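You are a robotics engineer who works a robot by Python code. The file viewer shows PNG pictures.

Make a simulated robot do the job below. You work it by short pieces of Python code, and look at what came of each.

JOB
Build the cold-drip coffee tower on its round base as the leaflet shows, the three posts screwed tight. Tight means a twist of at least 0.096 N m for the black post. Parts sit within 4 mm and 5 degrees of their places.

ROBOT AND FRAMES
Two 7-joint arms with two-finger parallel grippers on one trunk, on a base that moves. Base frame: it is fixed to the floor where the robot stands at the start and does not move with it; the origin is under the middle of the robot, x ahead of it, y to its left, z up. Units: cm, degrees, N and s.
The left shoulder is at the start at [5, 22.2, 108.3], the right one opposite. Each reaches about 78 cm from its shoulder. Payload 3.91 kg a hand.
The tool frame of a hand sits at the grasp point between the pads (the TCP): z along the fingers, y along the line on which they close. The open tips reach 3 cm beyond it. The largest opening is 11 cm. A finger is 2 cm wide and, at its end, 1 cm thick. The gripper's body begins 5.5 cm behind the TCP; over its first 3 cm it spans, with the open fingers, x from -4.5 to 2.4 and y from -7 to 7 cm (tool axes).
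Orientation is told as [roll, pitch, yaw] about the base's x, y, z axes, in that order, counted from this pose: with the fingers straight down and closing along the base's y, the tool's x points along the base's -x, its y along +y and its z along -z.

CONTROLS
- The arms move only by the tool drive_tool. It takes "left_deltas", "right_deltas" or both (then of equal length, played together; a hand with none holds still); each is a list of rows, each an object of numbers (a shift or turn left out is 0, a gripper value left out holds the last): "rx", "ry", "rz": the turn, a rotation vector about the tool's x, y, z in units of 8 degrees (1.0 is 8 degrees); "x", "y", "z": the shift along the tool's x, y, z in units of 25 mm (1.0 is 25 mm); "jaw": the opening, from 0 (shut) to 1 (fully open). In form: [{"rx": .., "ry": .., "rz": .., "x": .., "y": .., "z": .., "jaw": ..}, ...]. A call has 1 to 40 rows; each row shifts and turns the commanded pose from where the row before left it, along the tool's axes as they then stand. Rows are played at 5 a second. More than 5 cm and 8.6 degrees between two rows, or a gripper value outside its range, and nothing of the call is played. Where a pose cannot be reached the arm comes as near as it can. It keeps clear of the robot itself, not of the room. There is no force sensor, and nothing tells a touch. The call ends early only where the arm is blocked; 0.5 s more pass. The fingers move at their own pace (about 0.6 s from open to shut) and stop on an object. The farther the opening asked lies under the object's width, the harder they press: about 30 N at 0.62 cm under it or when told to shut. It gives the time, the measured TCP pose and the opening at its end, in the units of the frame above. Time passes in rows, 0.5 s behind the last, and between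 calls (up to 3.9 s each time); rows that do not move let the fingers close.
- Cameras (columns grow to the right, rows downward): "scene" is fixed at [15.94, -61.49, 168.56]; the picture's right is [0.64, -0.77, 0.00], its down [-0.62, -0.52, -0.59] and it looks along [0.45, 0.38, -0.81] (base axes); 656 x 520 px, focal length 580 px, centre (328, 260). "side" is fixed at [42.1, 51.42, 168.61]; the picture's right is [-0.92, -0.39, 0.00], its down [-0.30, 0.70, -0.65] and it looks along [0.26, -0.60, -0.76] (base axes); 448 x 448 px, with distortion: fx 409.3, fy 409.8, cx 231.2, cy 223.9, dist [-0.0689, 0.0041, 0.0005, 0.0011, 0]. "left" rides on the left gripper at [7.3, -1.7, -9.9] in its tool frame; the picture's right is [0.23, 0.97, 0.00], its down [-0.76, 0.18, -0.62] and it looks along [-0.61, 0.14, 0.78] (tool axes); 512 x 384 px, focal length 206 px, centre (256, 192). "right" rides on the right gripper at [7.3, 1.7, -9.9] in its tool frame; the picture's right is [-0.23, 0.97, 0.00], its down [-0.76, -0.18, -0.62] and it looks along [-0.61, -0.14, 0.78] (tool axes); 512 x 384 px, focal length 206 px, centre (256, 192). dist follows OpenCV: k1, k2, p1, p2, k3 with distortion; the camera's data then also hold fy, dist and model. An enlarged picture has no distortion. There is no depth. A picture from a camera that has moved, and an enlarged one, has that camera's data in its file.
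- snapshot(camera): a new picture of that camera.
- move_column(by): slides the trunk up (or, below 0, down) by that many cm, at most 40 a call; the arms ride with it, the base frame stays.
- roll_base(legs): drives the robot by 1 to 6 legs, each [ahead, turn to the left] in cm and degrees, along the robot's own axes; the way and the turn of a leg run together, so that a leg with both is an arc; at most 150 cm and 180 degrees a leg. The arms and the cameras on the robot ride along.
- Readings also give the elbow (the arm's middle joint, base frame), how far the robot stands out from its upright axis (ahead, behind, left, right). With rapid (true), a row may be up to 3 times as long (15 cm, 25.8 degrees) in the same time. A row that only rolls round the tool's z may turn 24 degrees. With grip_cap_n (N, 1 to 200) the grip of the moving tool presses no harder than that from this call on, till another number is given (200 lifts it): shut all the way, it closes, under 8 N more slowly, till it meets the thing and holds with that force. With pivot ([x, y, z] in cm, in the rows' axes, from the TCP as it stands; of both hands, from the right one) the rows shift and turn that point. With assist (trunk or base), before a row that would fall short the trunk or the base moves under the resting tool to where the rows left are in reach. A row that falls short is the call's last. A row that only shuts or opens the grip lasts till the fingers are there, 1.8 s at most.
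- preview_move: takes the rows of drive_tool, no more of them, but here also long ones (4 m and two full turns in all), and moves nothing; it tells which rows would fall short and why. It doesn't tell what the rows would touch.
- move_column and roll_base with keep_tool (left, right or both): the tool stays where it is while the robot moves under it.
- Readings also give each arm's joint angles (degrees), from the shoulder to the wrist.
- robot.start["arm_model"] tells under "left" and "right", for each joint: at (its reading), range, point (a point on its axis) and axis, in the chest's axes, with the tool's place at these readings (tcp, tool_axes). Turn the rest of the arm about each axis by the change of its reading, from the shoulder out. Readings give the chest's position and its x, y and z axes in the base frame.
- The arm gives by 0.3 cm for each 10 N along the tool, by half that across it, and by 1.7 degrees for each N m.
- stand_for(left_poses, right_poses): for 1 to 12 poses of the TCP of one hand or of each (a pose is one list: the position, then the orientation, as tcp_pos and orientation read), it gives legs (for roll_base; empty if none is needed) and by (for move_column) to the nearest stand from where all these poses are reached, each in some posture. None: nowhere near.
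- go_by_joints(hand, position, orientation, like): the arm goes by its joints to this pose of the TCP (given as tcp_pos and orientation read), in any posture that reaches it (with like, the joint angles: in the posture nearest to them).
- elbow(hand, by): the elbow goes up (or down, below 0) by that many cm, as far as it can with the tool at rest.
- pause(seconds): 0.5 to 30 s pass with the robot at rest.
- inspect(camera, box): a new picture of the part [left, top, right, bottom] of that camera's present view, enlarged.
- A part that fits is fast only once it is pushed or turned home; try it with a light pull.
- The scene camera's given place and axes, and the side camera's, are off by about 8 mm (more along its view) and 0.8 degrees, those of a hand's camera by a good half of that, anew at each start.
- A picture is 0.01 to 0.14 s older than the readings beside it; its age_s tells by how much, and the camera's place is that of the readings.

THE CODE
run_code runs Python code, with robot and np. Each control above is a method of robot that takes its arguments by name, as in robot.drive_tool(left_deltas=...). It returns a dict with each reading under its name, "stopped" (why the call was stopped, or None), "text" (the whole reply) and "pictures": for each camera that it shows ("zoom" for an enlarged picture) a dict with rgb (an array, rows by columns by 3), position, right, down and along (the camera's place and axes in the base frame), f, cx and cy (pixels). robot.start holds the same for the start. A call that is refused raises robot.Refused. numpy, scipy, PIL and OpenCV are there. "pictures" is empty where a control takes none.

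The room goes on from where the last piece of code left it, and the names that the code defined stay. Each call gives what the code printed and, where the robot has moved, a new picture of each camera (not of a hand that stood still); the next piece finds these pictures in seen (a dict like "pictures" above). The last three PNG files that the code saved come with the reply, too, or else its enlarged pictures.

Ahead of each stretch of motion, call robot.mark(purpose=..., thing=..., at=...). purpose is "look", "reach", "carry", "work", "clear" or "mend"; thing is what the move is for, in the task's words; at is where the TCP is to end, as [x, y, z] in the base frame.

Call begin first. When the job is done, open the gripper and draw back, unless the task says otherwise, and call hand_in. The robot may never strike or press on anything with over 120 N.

Request:
begin()

```text
The code runs in /workdir/runs/start0.
time_s: 0.0
left_tcp_pos: [44.03, 1.3, 108.12]
left_orientation: [0.0, 0.0, 0.0]
left_width: 10.99
left_joint angles: [110.0, 12.1, -81.5, 77.8, -72.9, 106.0, -110.4]
left_elbow: [32.57, 26.58, 118.57]
right_tcp_pos: [27.23, -29.72, 112.1]
right_orientation: [0.0, 0.0, -0.1]
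right_width: 10.97
right_joint angles: [0.5, 117.1, 36.7, 120.1, -46.9, 103.7, -135.3]
right_elbow: [6.58, -48.05, 122.94]
trunk travel left (down, up): [-32.5, 15.7]
robot x, y, heading: [-0.05, -0.02, 0.3]
stands out: [48.5, 29.3, 32.9, 55.5]
chest position: [0.01, -0.01, 108.36]
chest axes: [[1.0, 0.0, 0.0], [0.0, 1.0, 0.0], [0.0, 0.0, 1.0]]
at 0 s; pictures: scene, right, left, side
```

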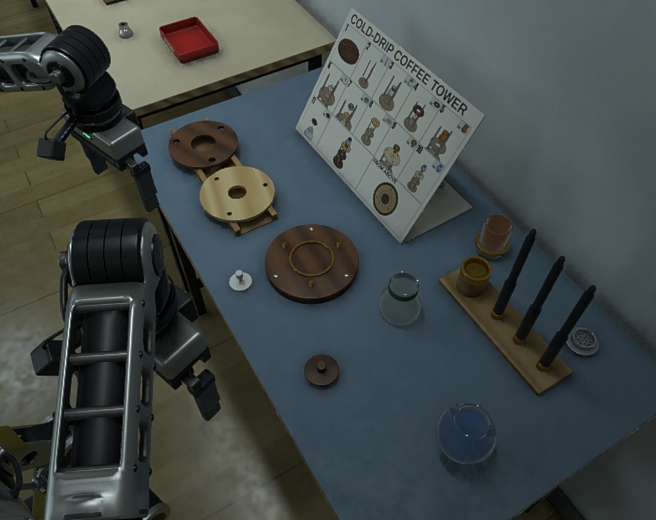

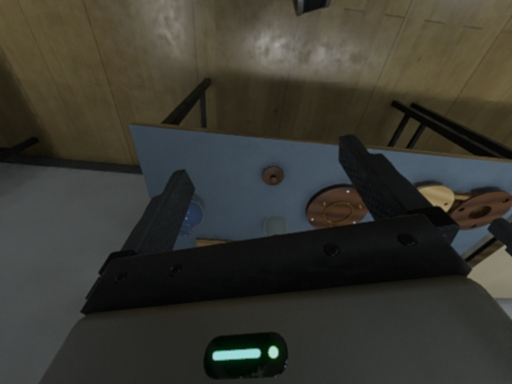

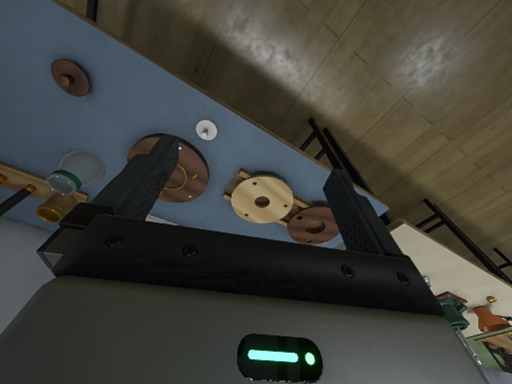

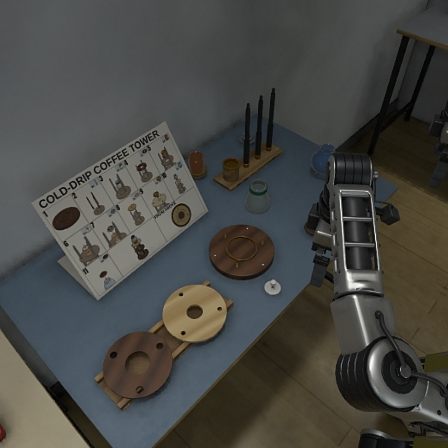

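```python
import numpy as np, cv2
from PIL import Image
print(robot.start.keys())
print(robot.start['arm_model'])
r=robot.inspect(camera='scene',box=[290,0,490,245])
print(r['pictures']['zoom']['rgb'].shape, r['text'])
r=robot.inspect(camera='side',box=[30,115,215,305])
```

```text
dict_keys(['stopped', 'text', 'time_s', 'left_tcp_pos', 'left_orientation', 'left_width', 'left_joint angles', 'left_elbow', 'right_tcp_pos', 'right_orientation', 'right_width', 'right_joint angles', 'right_elbow', 'trunk travel left (down, up)', 'robot x, y, heading', 'stands out', 'chest position', 'chest axes', 'pictures', 'arm_model'])
{'left': {'at': [109.97, 12.08, -81.46, 77.84, -72.93, 106.01, -110.35], 'range': [[-66.0, 170.0], [-23.0, 147.0], [-147.0, 147.0], [2.0, 144.0], [-164.0, 164.0], [-115.0, 115.0], [-172.0, 172.0]], 'point': [[5.0, 15.78, 0.0], [5.0, 22.22, 0.0], [13.21, 24.09, 2.98], [32.64, 26.52, 10.36], [37.46, 19.03, 13.47], [44.0, 1.38, 18.87], [44.0, 1.38, 13.37]], 'axis': [[0.0, -1.0, 0.0], [-0.3415, 0.0, 0.9399], [-0.9191, -0.2093, -0.334], [0.3669, -0.1452, -0.9188], [-0.3343, 0.9012, -0.2759], [0.9376, 0.3477, 0.0], [0.0, 0.0001, 1.0]], 'slides': [False, False, False, False, False, False, False], 'tcp': [44.0, 1.38, -0.13], 'tool_axes': [[-1.0, 0.0001, 0.0], [0.0001, 1.0, -0.0001], [0.0, -0.0001, -1.0]]}, 'right': {'at': [0.5, 117.08, 36.67, 120.1, -46.9, 103.73, -135.34], 'range': [[-66.0, 170.0], [-23.0, 147.0], [-147.0, 147.0], [2.0, 144.0], [-164.0, 164.0], [-115.0, 115.0], [-172.0, 172.0]], 'point': [[5.0, -15.78, 0.0], [5.0, -22.22, 0.0], [4.96, -30.17, 4.06], [6.48, -48.18, 14.63], [13.65, -43.16, 18.15], [27.2, -29.81, 22.8], [27.2, -29.81, 17.3]], 'axis': [[0.0, -1.0, 0.0], [-1.0, 0.0, -0.0087], [-0.004, -0.8903, 0.4553], [-0.6034, 0.3652, 0.7089], [0.6919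, 0.6817, 0.2377], [-0.7018, 0.7124, -0.0004], [0.0005, 0.0, -1.0]], 'slides': [False, False, False, False, False, False, False], 'tcp': [27.21, -29.81, 3.8], 'tool_axes': [[-1.0, 0.0016, -0.0005], [0.0016, 1.0, 0.0], [0.0005, 0.0, -1.0]]}}
(520, 656, 3) 2.12 times; it has an f, cx and cy of its own
at 0 s; pictures: 002_zoom.png, 003_zoom.png
```

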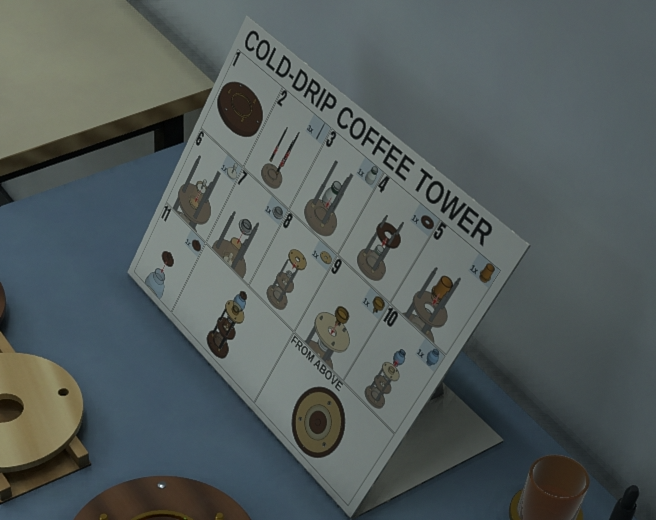

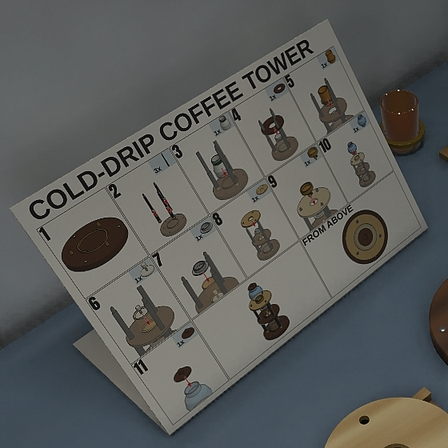

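```python
def P(p): return {k:(np.array(v) if k in('position','right','down','along') else v) for k,v in p.items()}
def ray(p,u,v):
    p=P(p)
    x=(u-p['cx'])/p['f']; y=(v-p['cy'])/p.get('fy',p['f'])
    if p.get('dist') is not None:
        q=cv2.undistortPoints(np.array([[[x,y]]],float),np.eye(3),np.array(p['dist'],float))[0,0]; x,y=q
    d=p['along']+x*p['right']+y*p['down']
    return p['position'],d/np.linalg.norm(d)
def proj(p,X):
    p=P(p); X=np.atleast_2d(np.array(X,float))-p['position']
    z=X@p['along']; x=X@p['right']/z; y=X@p['down']/z
    if p.get('dist') is not None:
        k1,k2,p1,p2,k3=p['dist']; r2=x*x+y*y; s=1+k1*r2+k2*r2**2+k3*r2**3
        x,y=x*s+2*p1*x*y+p2*(r2+2*x*x), y*s+p1*(r2+2*y*y)+2*p2*x*y
    return np.stack([p['cx']+p['f']*x,p['cy']+p.get('fy',p['f'])*y],1)
def onz(p,u,v,z):
    o,d=ray(p,u,v); return o+d*(z-o[2])/d[2]
def tri(obs):
    A=np.zeros((3,3));b=np.zeros(3)
    for p,u,v in obs:
        o,d=ray(p,u,v); M=np.eye(3)-np.outer(d,d); A+=M;b+=M@o
    X=np.linalg.solve(A,b)
    return X,[round(float(np.linalg.norm(np.cross(X-ray(p,u,v)[0],ray(p,u,v)[1]))),2) for p,u,v in obs]
S0=robot.start['pictures']
for k in S0: print(k,{a:b for a,b in S0[k].items() if a!='rgb'})
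sc=S0['scene']; sd=S0['side']
def mosaic(cam,box,scale=6):
    # returns a pinhole picture stitched from 6x zooms
    base=robot.snapshot(camera=cam)['pictures'][cam]
    H,W=base['rgb'].shape[:2]
    l,t,r,b=box
    out=np.zeros((int((b-t)*scale),int((r-l)*scale),3),np.float32); wt=np.zeros(out.shape[:2],np.float32)
    q={k:base[k] for k in('position','right','down','along')}
    q['f']=base['f']*scale;q['cx']=(base['cx']-l)*scale;q['cy']=(base['cy']-t)*scale
    w=W/6;h=H/6
    nx=int(np.ceil((r-l)/(w*0.85)));ny=int(np.ceil((b-t)/(h*0.85)))
    uu,vv=np.meshgrid(np.arange(out.shape[1]),np.arange(out.shape[0]))
    q_=P(q)
    D=q_['along']+((uu-q['cx'])/q['f'])[...,None]*q_['right']+((vv-q['cy'])/q['f'])[...,None]*q_['down']
    for i in range(nx):
        for j in range(ny):
            cx=l+(i+.5)*(r-l)/nx; cy=t+(j+.5)*(b-t)/ny
            cx=np.clip(cx,w/2,W-w/2);cy=np.clip(cy,h/2,H-h/2)
            z=robot.inspect(camera=cam,box=[int(round(cx-w/2)),int(round(cy-h/2)),int(round(cx+w/2)),int(round(cy+h/2))])['pictures']['zoom']
            zp=P(z)
            zz=D@zp['along']
            mx=(z['cx']+z['f']*(D@zp['right'])/zz).astype(np.float32); my=(z['cy']+z['f']*(D@zp['down'])/zz).astype(np.float32)
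            im=cv2.remap(z['rgb'].astype(np.float32),mx,my,cv2.INTER_LINEAR)
            hh,ww=z['rgb'].shape[:2]
            m=np.clip(np.minimum(np.minimum(mx,ww-1-mx),np.minimum(my,hh-1-my)),0,30).astype(np.float32)
            out+=im*m[...,None];wt+=m
    q['rgb']=(out/np.maximum(wt,1e-6)[...,None]).clip(0,255).astype(np.uint8)
    return q
ms=mosaic('scene',[285,0,495,250]); md=mosaic('side',[25,110,220,310])
Image.fromarray(ms['rgb']).save('ms.png');Image.fromarray(md['rgb']).save('md.png')
```

```text
scene {'position': array([ 15.94, -61.49, 168.56]), 'right': array([ 0.6413, -0.7673,  0.    ]), 'down': array([-0.6184, -0.5168, -0.5921]), 'along': array([ 0.4543,  0.3797, -0.8059]), 'f': 580.3, 'cx': 328.0, 'cy': 260.0, 'age_s': 0.104}
right {'position': array([ 19.83, -28.1 , 121.97]), 'right': array([2.280e-01, 9.737e-01, 8.000e-04]), 'down': array([ 0.7617, -0.179 ,  0.6228]), 'along': array([ 0.6065, -0.1414, -0.7824]), 'f': 206.1, 'cx': 256.0, 'cy': 192.0, 'age_s': 0.097}
left {'position': array([ 36.65,  -0.28, 117.95]), 'right': array([-2.270e-01,  9.739e-01,  4.000e-04]), 'down': array([0.7618, 0.1773, 0.6231]), 'along': array([ 0.6067,  0.1418, -0.7822]), 'f': 206.1, 'cx': 256.0, 'cy': 192.0, 'age_s': 0.081}
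side {'position': array([ 42.1 ,  51.42, 168.61]), 'right': array([-0.919 , -0.3942,  0.    ]), 'down': array([-0.2982,  0.6952, -0.654 ]), 'along': array([ 0.2578, -0.6011, -0.7565]), 'f': 409.3, 'cx': 231.2, 'cy': 223.9, 'fy': 409.8, 'dist': array([-0.0689,  0.0041,  0.0005,  0.0011,  0.    ]), 'model': 'radial', 'age_s': 0.1}
at 0 s; pictures: ms.png, md.png
```

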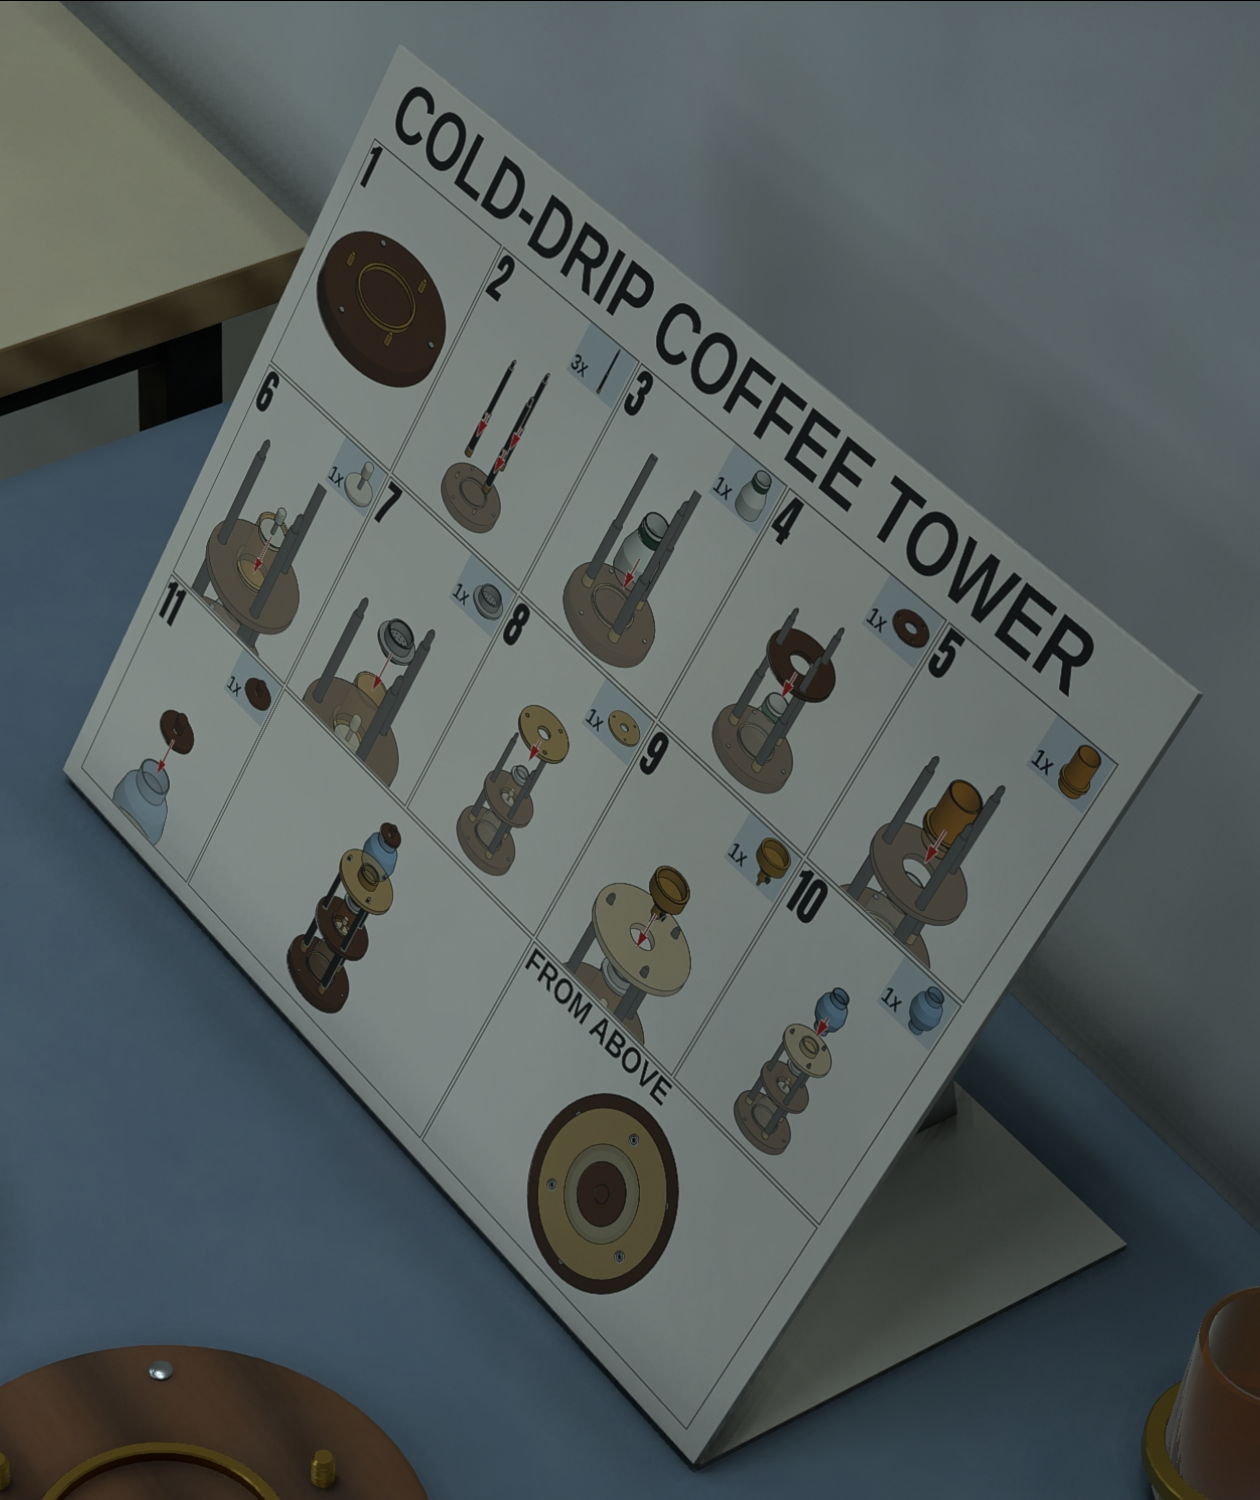

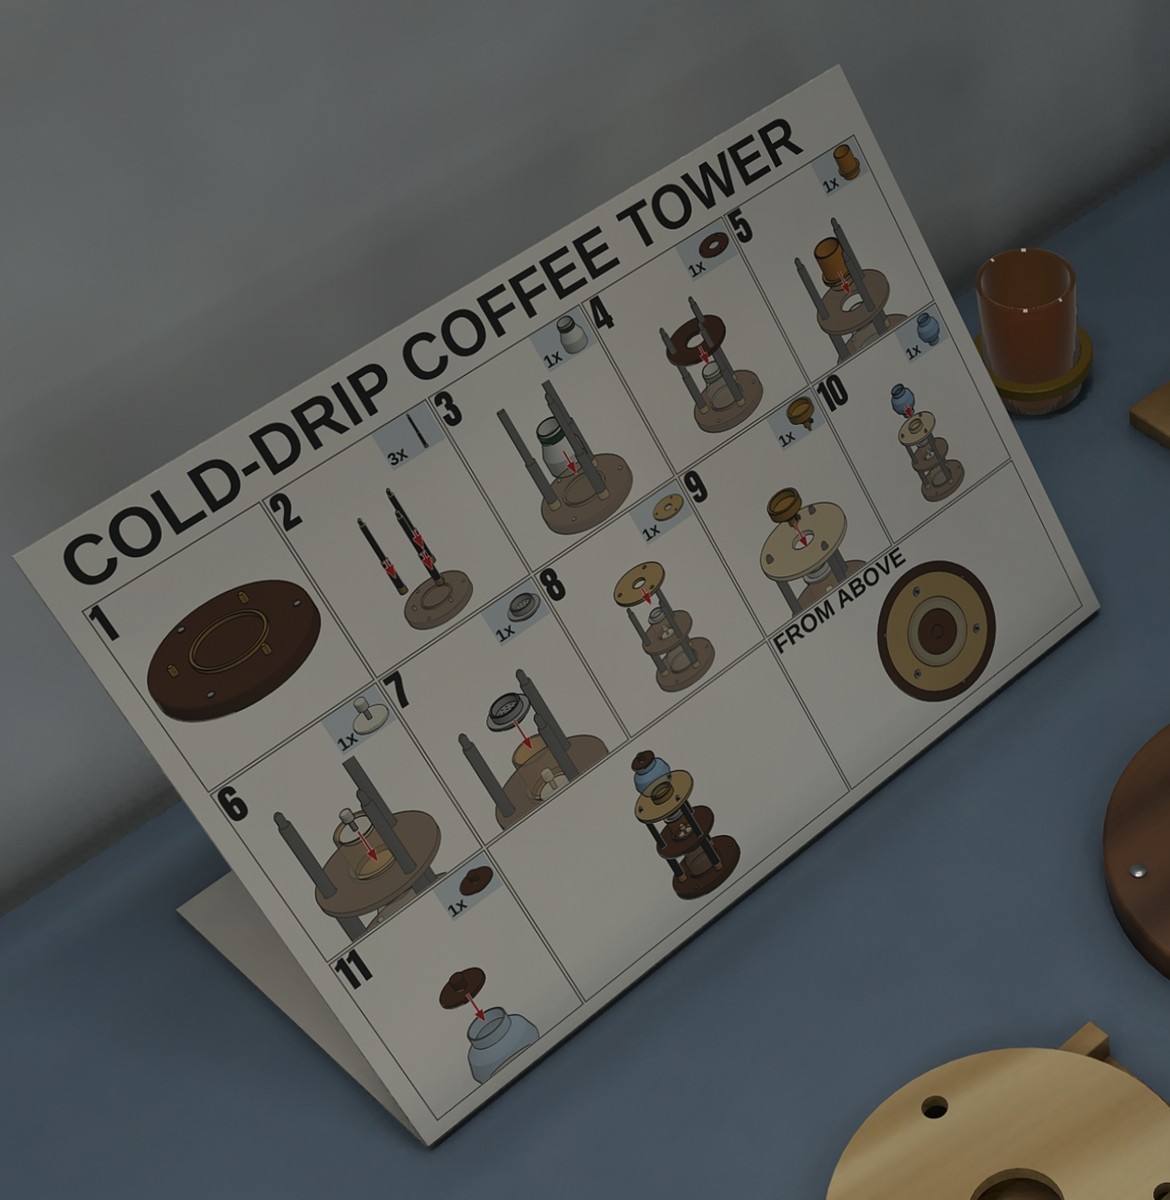

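```python
src=np.float32([[400,45],[1198,692],[693,1463],[64,773]])
W,H=2100,1560
M=cv2.getPerspectiveTransform(src,np.float32([[0,0],[W,0],[W,H],[0,H]]))
rect=cv2.warpPerspective(ms['rgb'],M,(W,H),flags=cv2.INTER_CUBIC)
rect=np.clip(rect*1.7,0,255).astype(np.uint8)
Image.fromarray(rect[150:1150,0:1300]).save('l1.png')
Image.fromarray(rect[150:1150,850:2100]).save('l2.png')
Image.fromarray(rect[1000:,:]).save('l3.png')
```

```text
at 0 s; pictures: l1.png, l2.png
```

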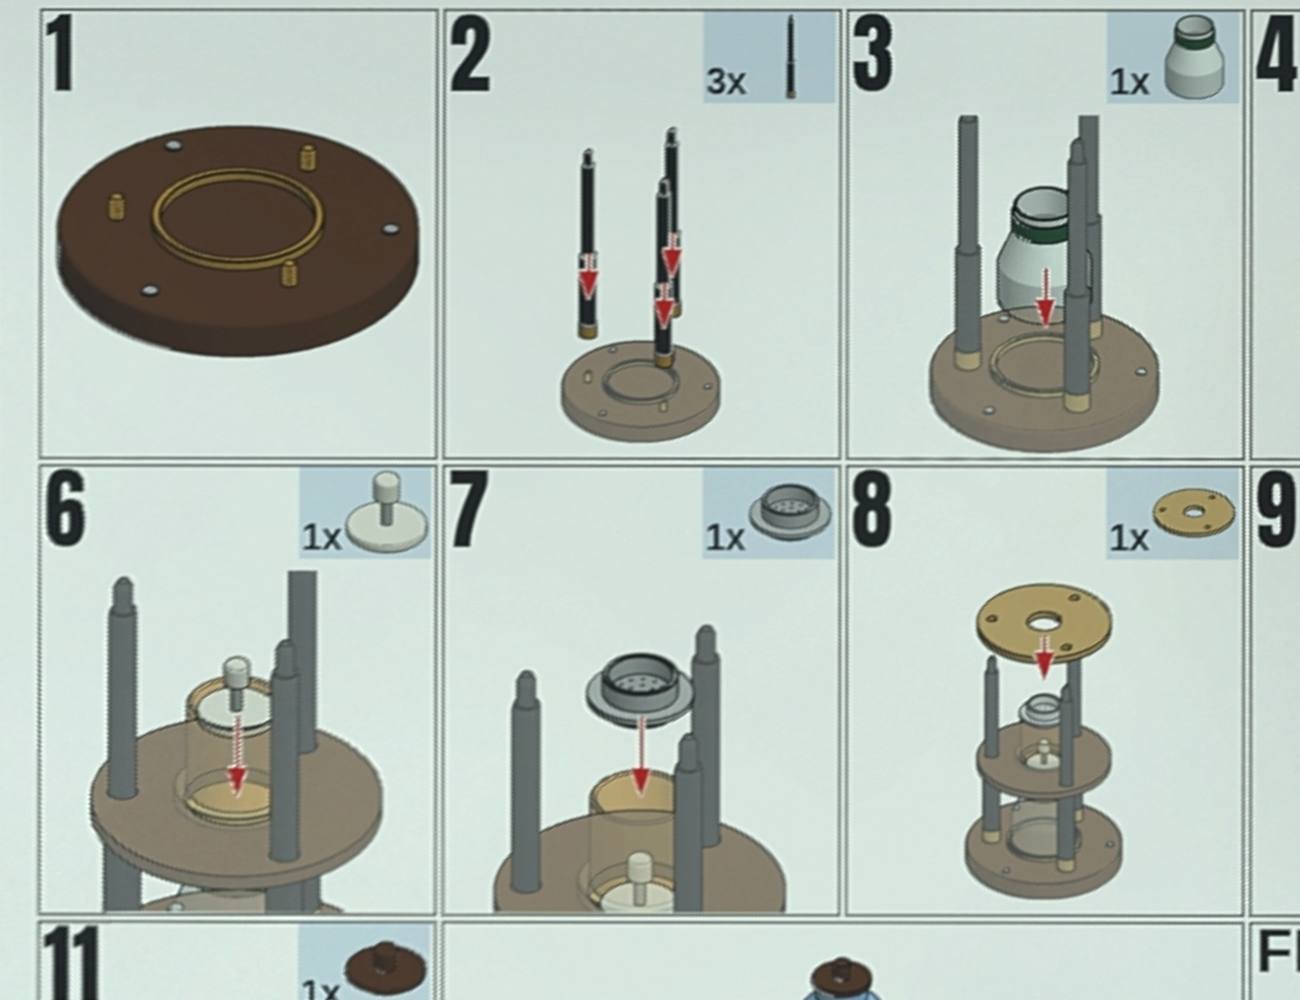

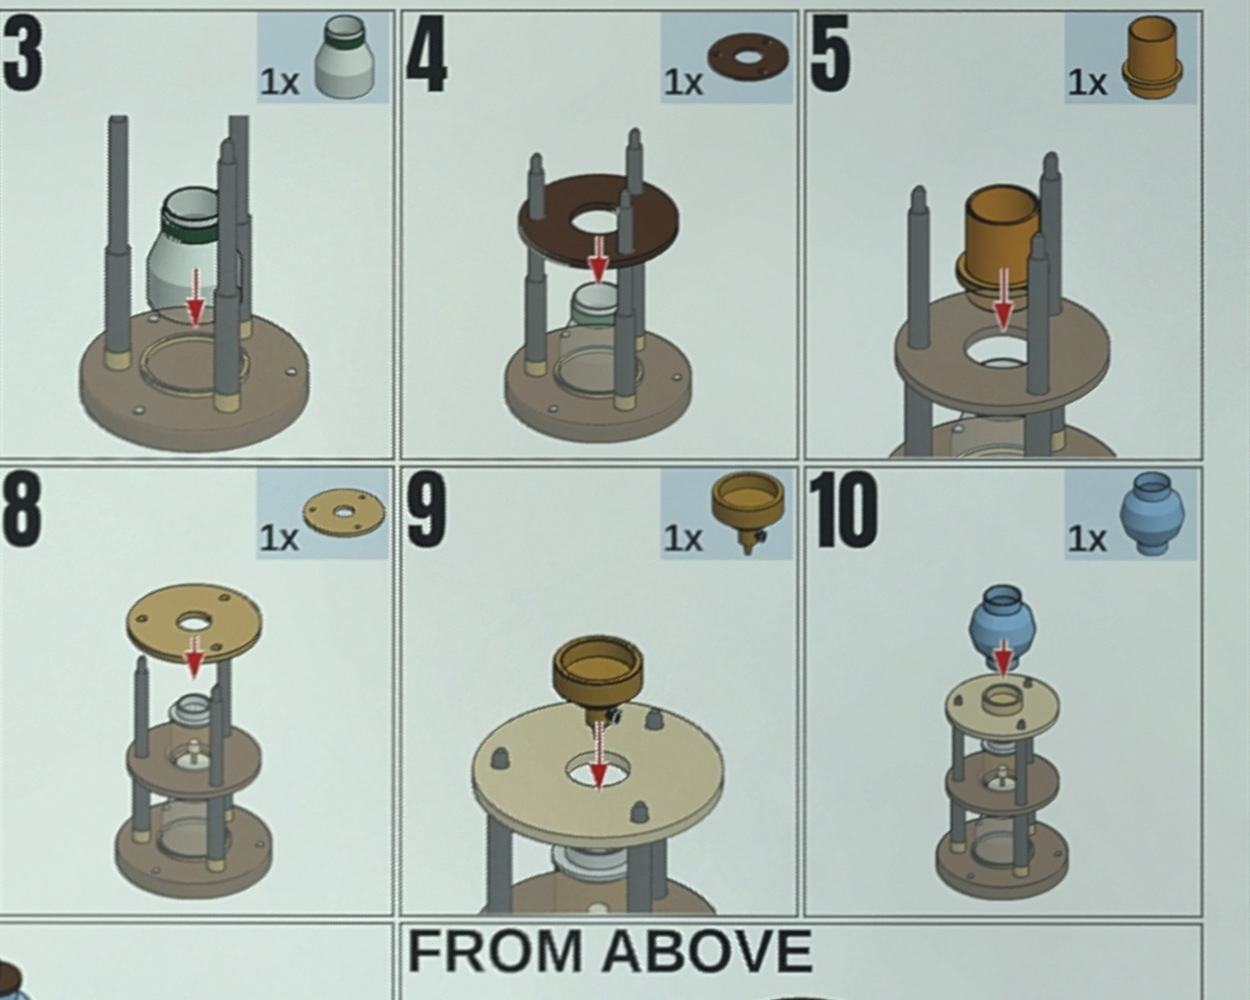

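```python
def br(im,g=1.6): return np.clip(255*(im/255.*g)**0.9,0,255).astype(np.uint8)
m1=mosaic('scene',[420,200,620,400]); m2=mosaic('scene',[155,110,365,320]); m3=mosaic('scene',[290,260,510,480])
for n,m in(('m1',m1),('m2',m2),('m3',m3)): Image.fromarray(br(m['rgb'])).save(n+'.png')
```

```text
at 0 s; pictures: m1.png, m2.png, m3.png
```

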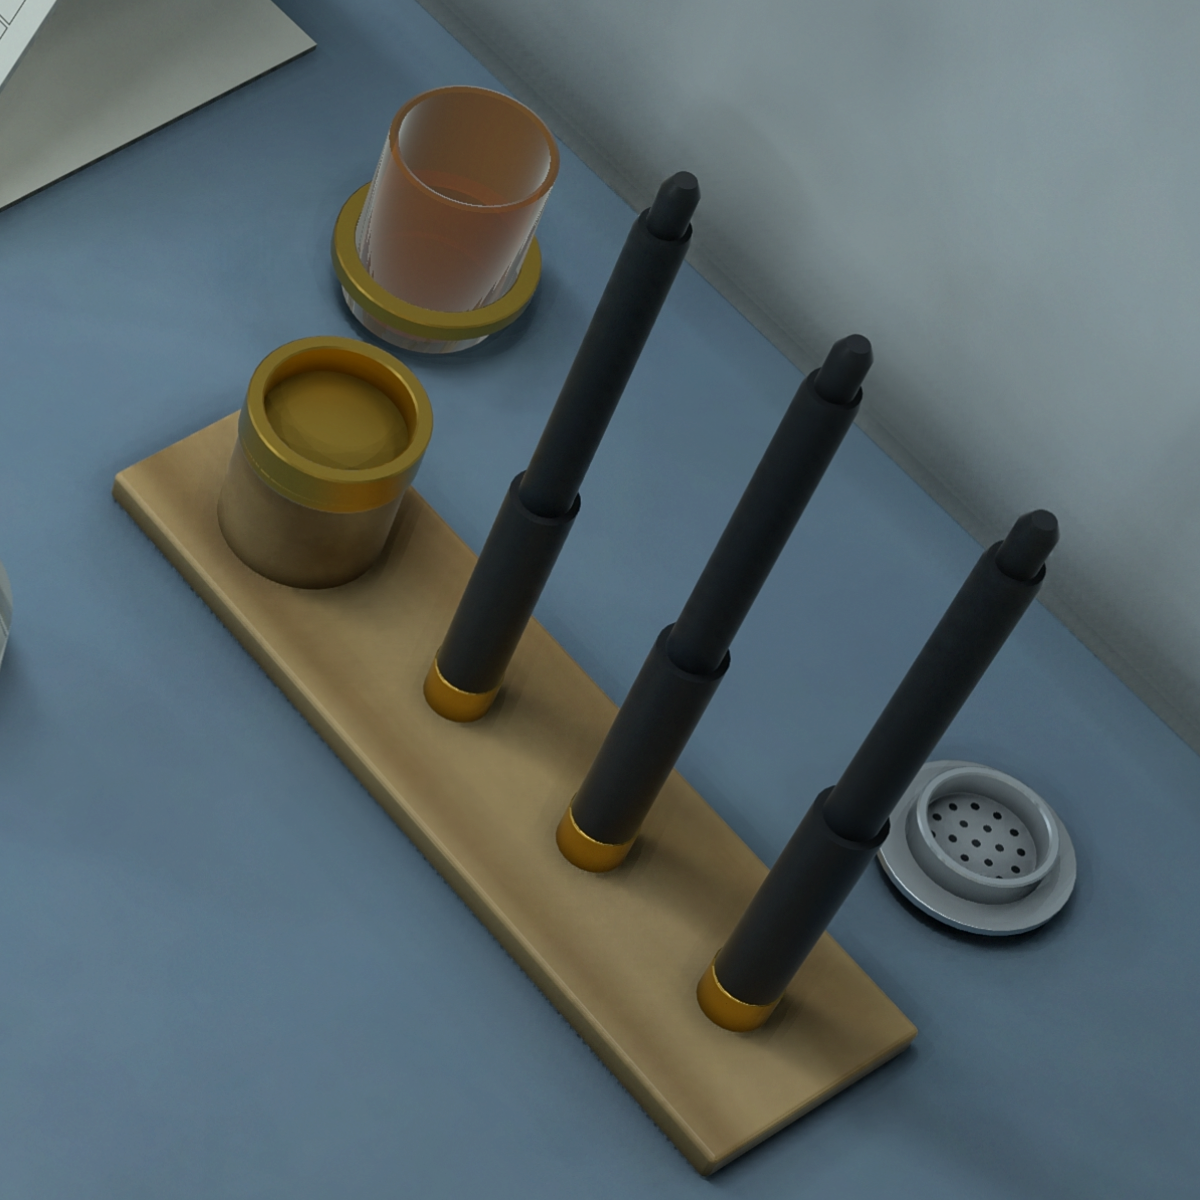

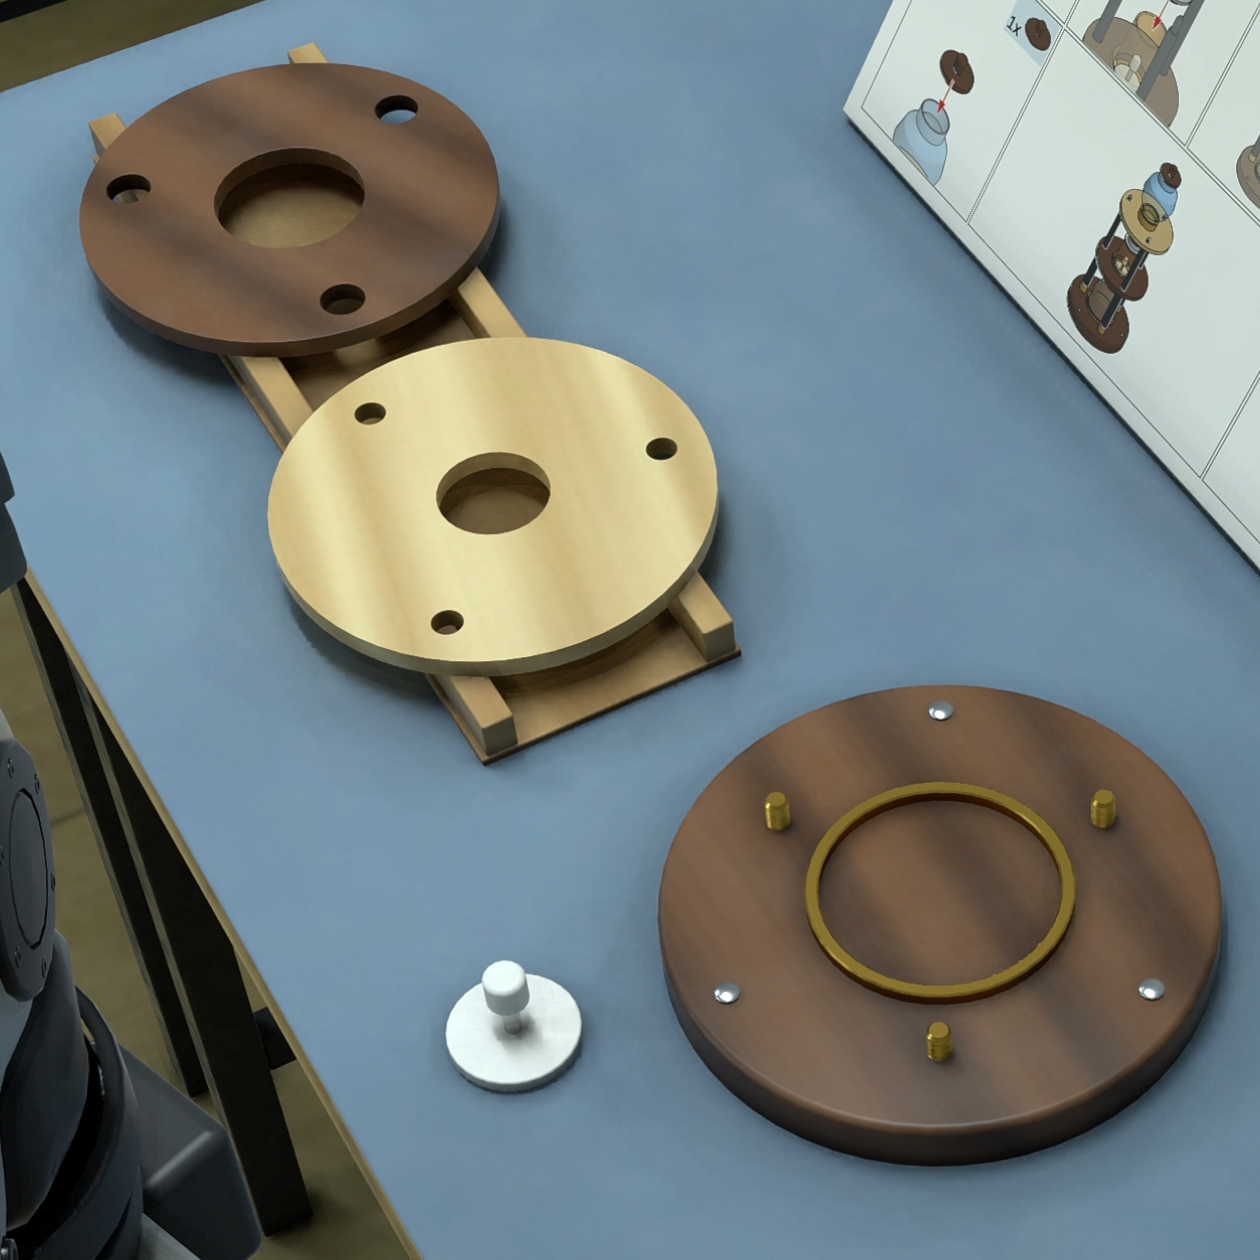

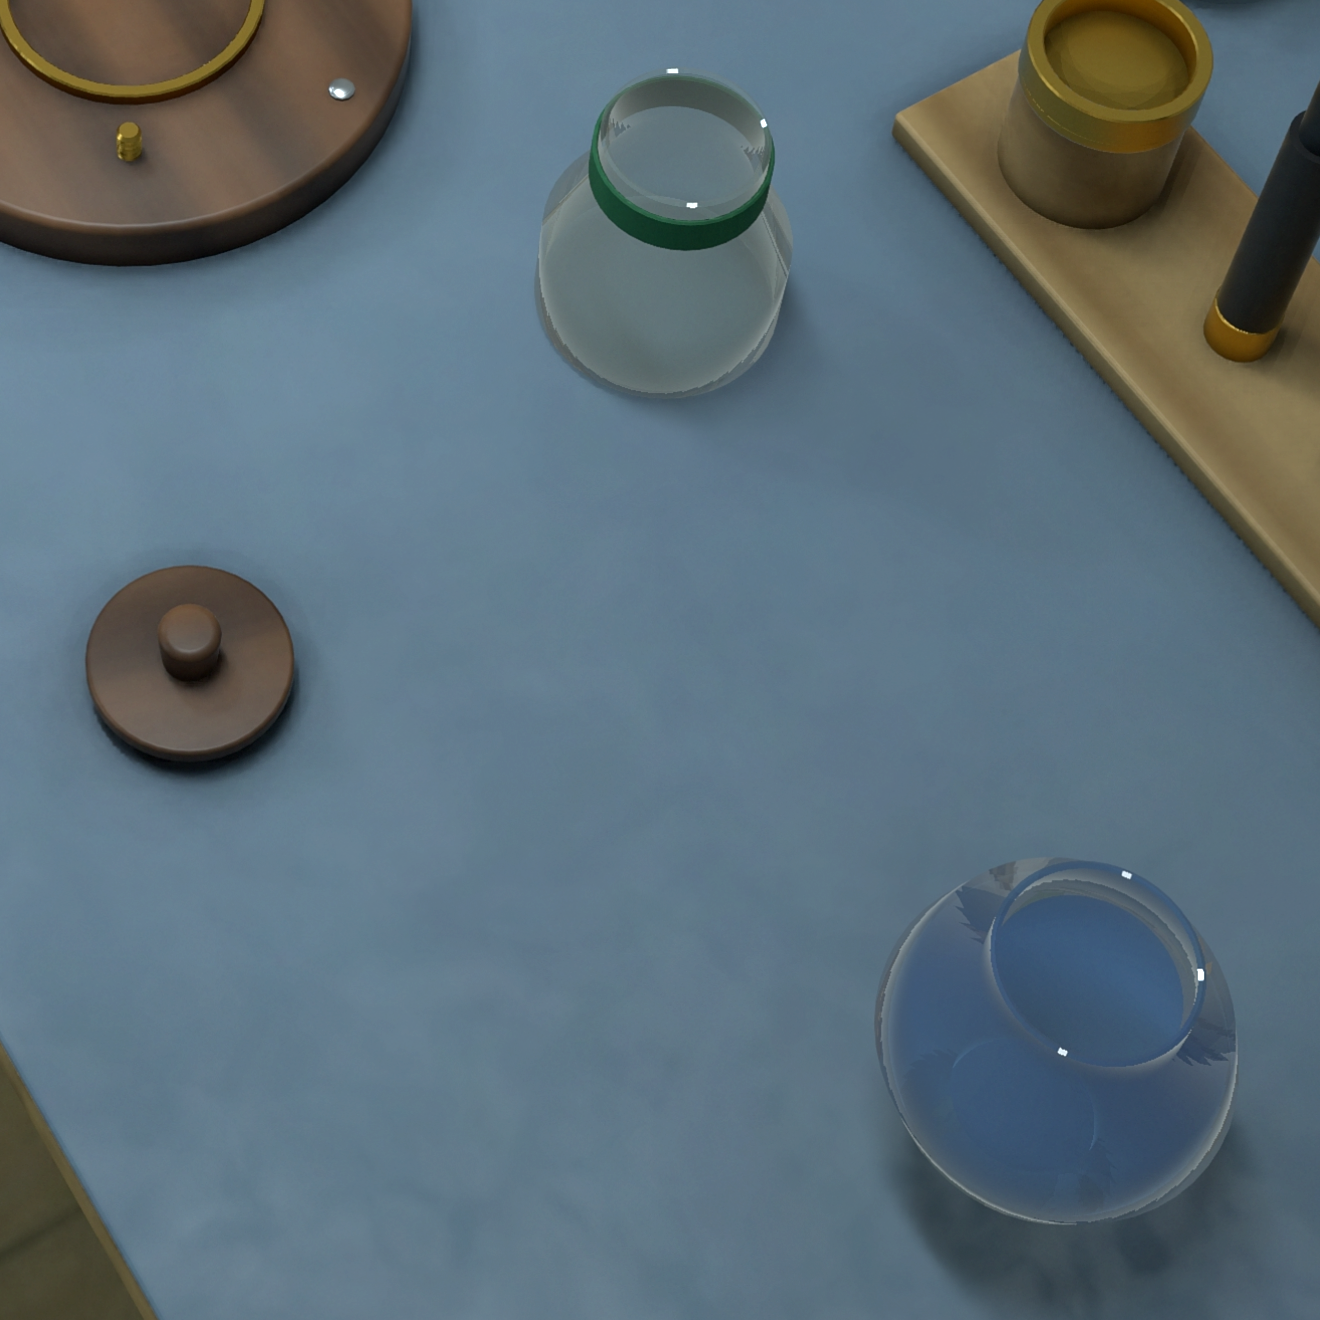

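```python
d1=mosaic('side',[180,80,345,230]); d2=mosaic('side',[90,215,295,415])
Image.fromarray(rect[1050:1560,:]).resize((1680,408)).save('l3b.png')
for n,m in(('d1',d1),('d2',d2)): Image.fromarray(br(m['rgb'],1.9)).save(n+'.png')
```

```text
at 0 s; pictures: l3b.png, d1.png, d2.png
```

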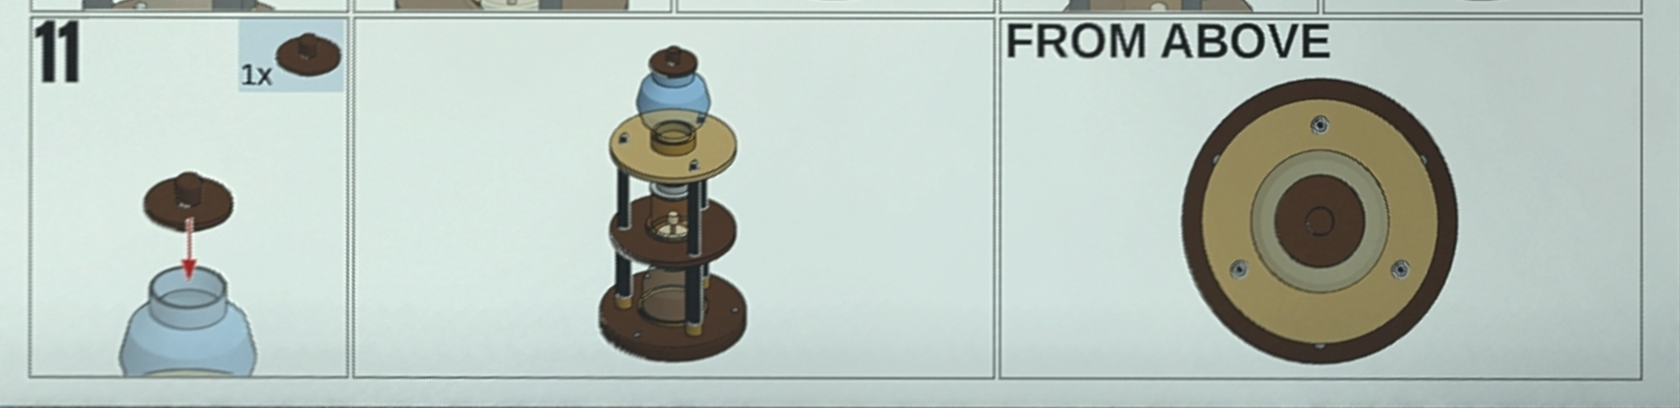

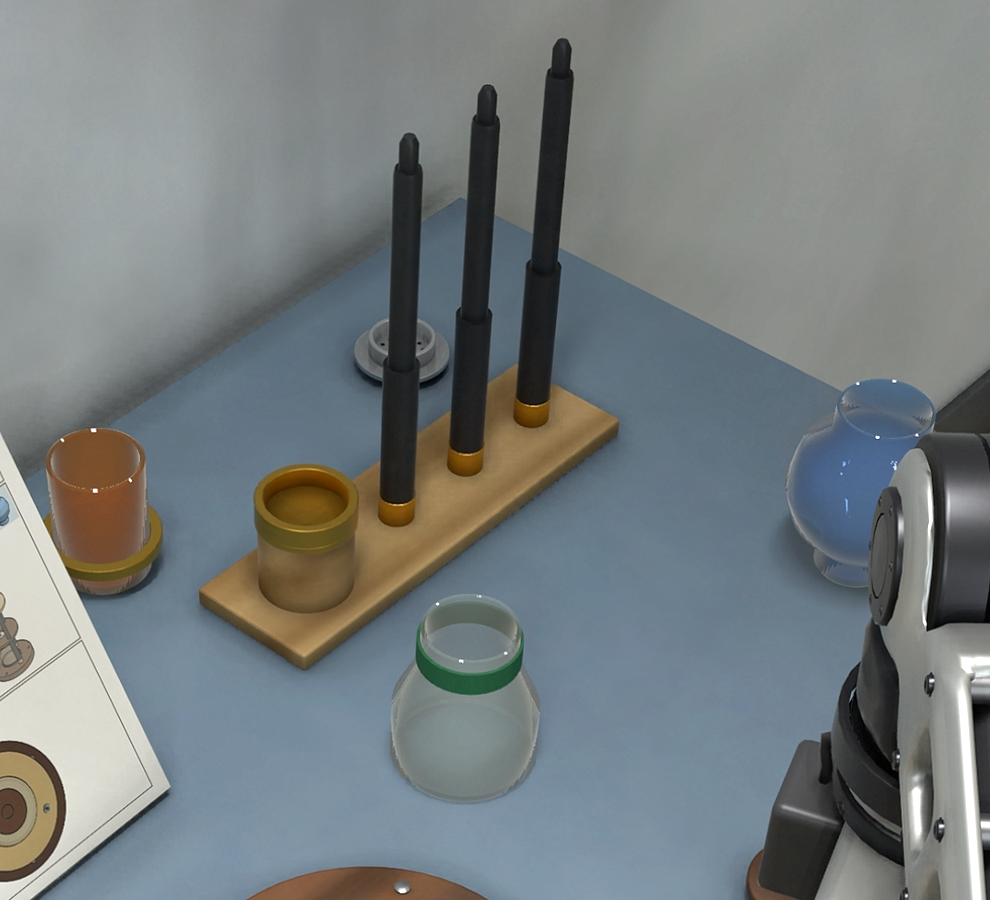

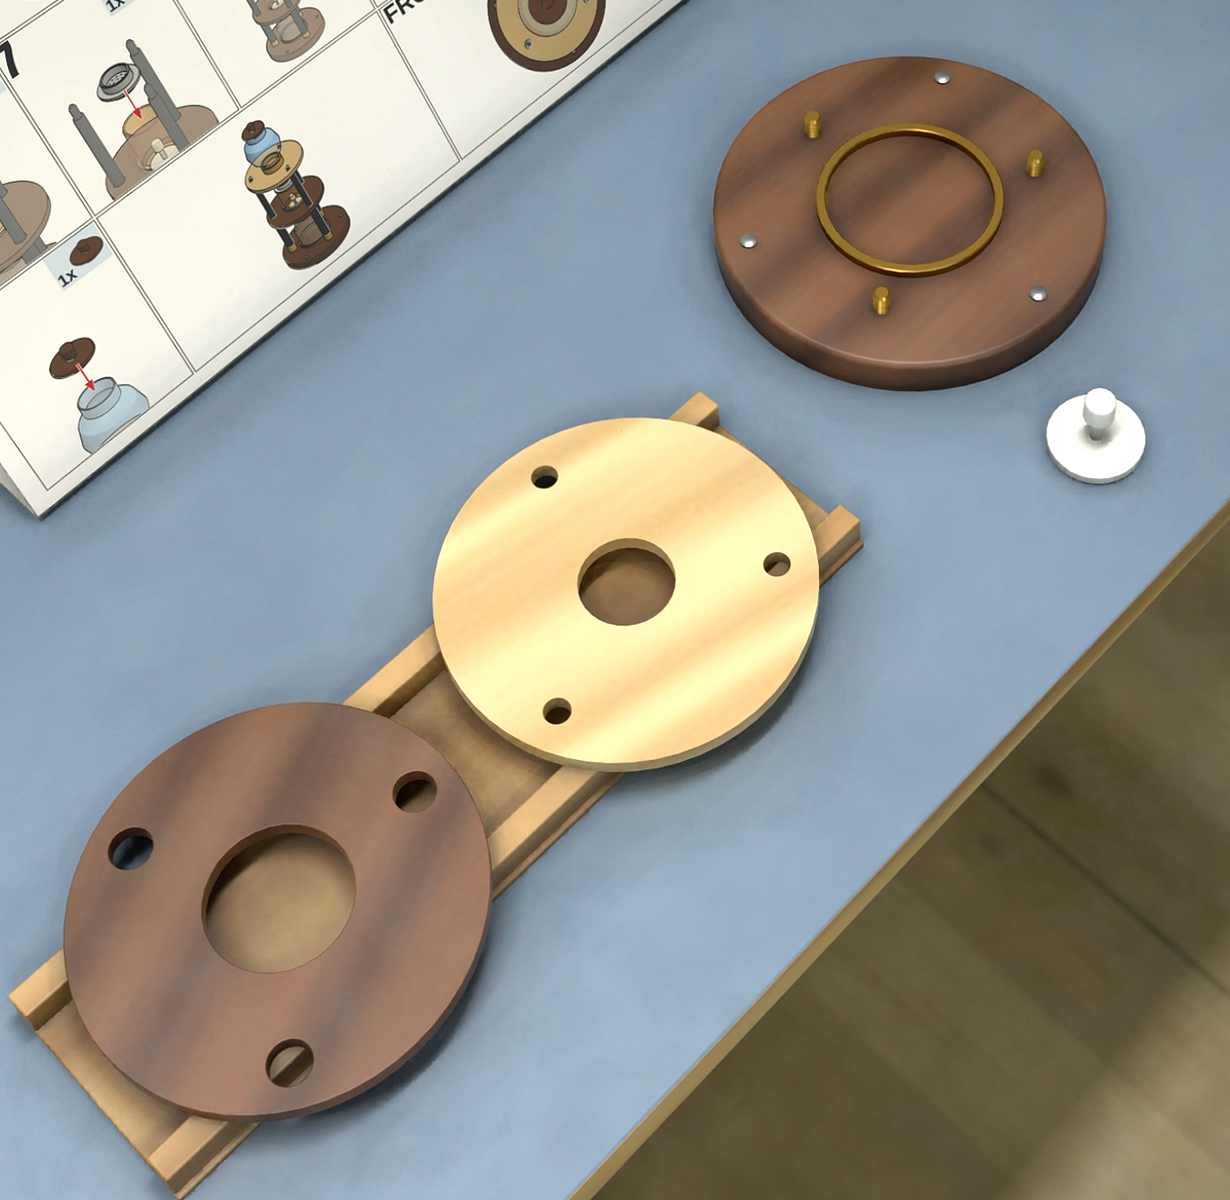

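```python
pts={'sA':[(m2,777,797),(d2,881,292)],'sB':[(m2,1103,794),(d2,812,117)],'sC':[(m2,938,1028),(d2,1035,155)],
'w1':[(m2,940,711),(d2,748,241)],'w2':[(m2,727,993),(d2,1038,294)],'w3':[(m2,1151,989),(d2,942,78)],
'L1':[(m2,370,412),(d2,557,711)],'L2':[(m2,661,448),(d2,544,477)],'L3':[(m2,447,621),(d2,776,564)],
'D1':[(m2,128,188),(d2,290,1062)],'D2':[(m2,396,108),(d2,130,848)],'D3':[(m2,342,298),(d2,414,791)],
'p1':[(m1,685,180),(d1,409,137)],'p2':[(m1,858,343),(d1,487,89)],'p3':[(m1,1042,519),(d1,562,42)],
'filt':[(m2,504,977),(d2,1100,402)],'tabA':[(m2,486,764),(d2,863,546)],
'cup':[(m1,474,149),(d1,96,460)],'valve':[(m1,338,409),(d1,306,497)],'sieve':[(m1,987,826),(d1,402,341)],
'jar':[(m3,686,139),(d1,471,628)],'globe':[(m3,1097,964),(d1,886,409)],'rack1':[(m1,113,495),(d1,304,669)],'rack2':[(m1,709,1177),(d1,619,434)]}
for k,v in pts.items():
    X,e=tri(v); print(k,X.round(2),e)
hl=mosaic('left',[20,40,360,260],4); hr=mosaic('right',[160,140,512,260],4)
Image.fromarray(br(hl['rgb'])).save('hl.png');Image.fromarray(br(hr['rgb'])).save('hr.png')
```

```text
sA [65.88 -8.78 76.73] [0.44, 0.44]
sB [ 72.99 -17.02  76.65] [0.4, 0.4]
sC [ 62.23 -19.04  76.72] [0.41, 0.41]
w1 [73.03 -9.81 75.45] [0.49, 0.49]
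w2 [ 59.49 -12.32  75.53] [0.44, 0.44]
w3 [ 68.48 -22.76  75.45] [0.4, 0.4]
L1 [69.93 15.09 76.25] [0.56, 0.56]
L2 [75.5   5.68 76.22] [0.56, 0.56]
L3 [64.57  5.59 76.32] [0.54, 0.54]
D1 [72.45 31.2  76.12] [0.66, 0.66]
D2 [82.44 26.68 76.07] [0.68, 0.68]
D3 [73.5  20.32 76.19] [0.62, 0.62]
p1 [ 79.79 -49.57  99.43] [0.13, 0.13]
p2 [ 77.82 -55.34  99.37] [0.08, 0.08]
p3 [ 75.79 -61.1   99.38] [0.06, 0.06]
filt [54.73 -7.09 76.83] [0.44, 0.44]
tabA [62.21  1.85 73.49] [0.47, 0.47]
cup [ 93.9  -40.44  80.86] [0.32, 0.32]
valve [ 82.2  -42.46  80.58] [0.32, 0.32]
sieve [ 85.39 -64.54  74.86] [0.09, 0.09]
jar [ 69.75 -34.67  82.32] [0.33, 0.33]
globe [ 54.69 -57.61  84.27] [0.21, 0.21]
rack1 [ 79.93 -37.01  73.28] [0.38, 0.38]
rack2 [ 70.76 -63.48  73.07] [0.09, 0.09]
at 0 s; pictures: hl.png, hr.png
```

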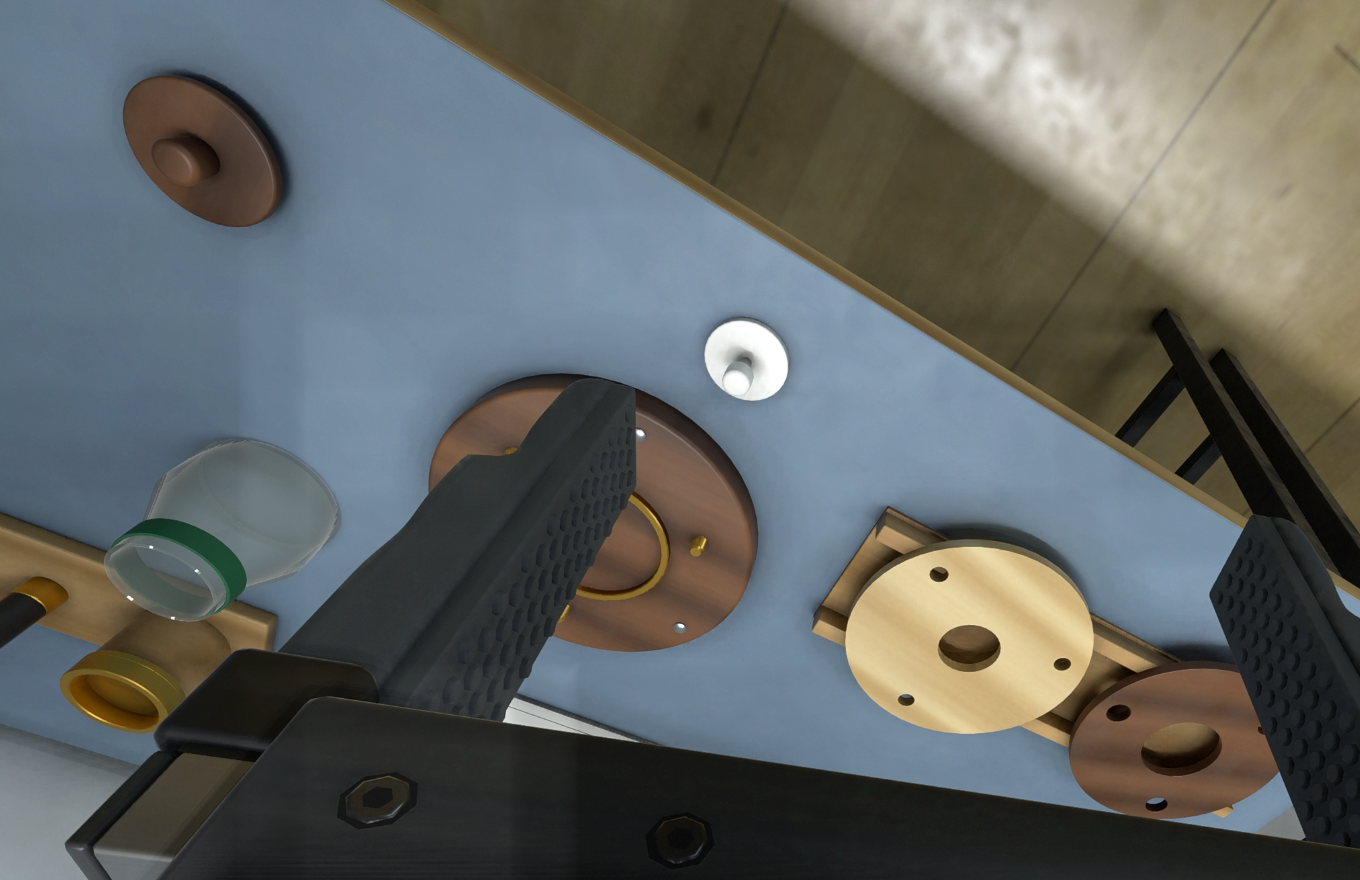

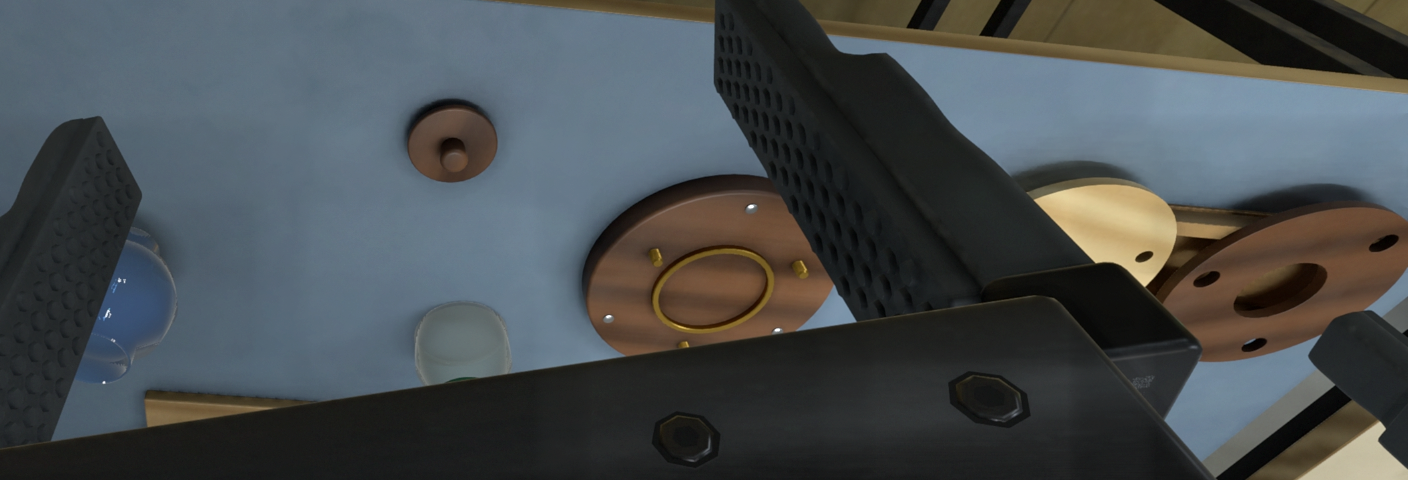

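```python
g1=mosaic('scene',[20,20,190,220]); g2=mosaic('scene',[0,210,240,520],4); g3=mosaic('side',[290,140,448,448],4)
for n,m in(('g1',g1),('g2',g2),('g3',g3)): Image.fromarray(br(m['rgb'],2.2)).save(n+'.png')
for u,v in[(145,165),(335,519),(150,127),(320,70),(656,415),(510,519)]: print(onz(sc,u,v,73.1).round(1))
for u,v in[(0,285),(257,113),(140,447),(395,188)]: print(onz(sd,u,v,73.1).round(1))
```

```text
[63.5 33.6 73.1]
[ 32.5 -49.   73.1]
[72.8 43.  73.1]
[117.   25.8  73.1]
[ 80.5 -80.5  73.1]
[ 49.8 -69.7  73.1]
[125.2  21.7  73.1]
[ 88.5 -83.2  73.1]
[67.8 40.9 73.1]
[ 30.1 -61.   73.1]
at 0 s; pictures: g1.png, g2.png, g3.png
```

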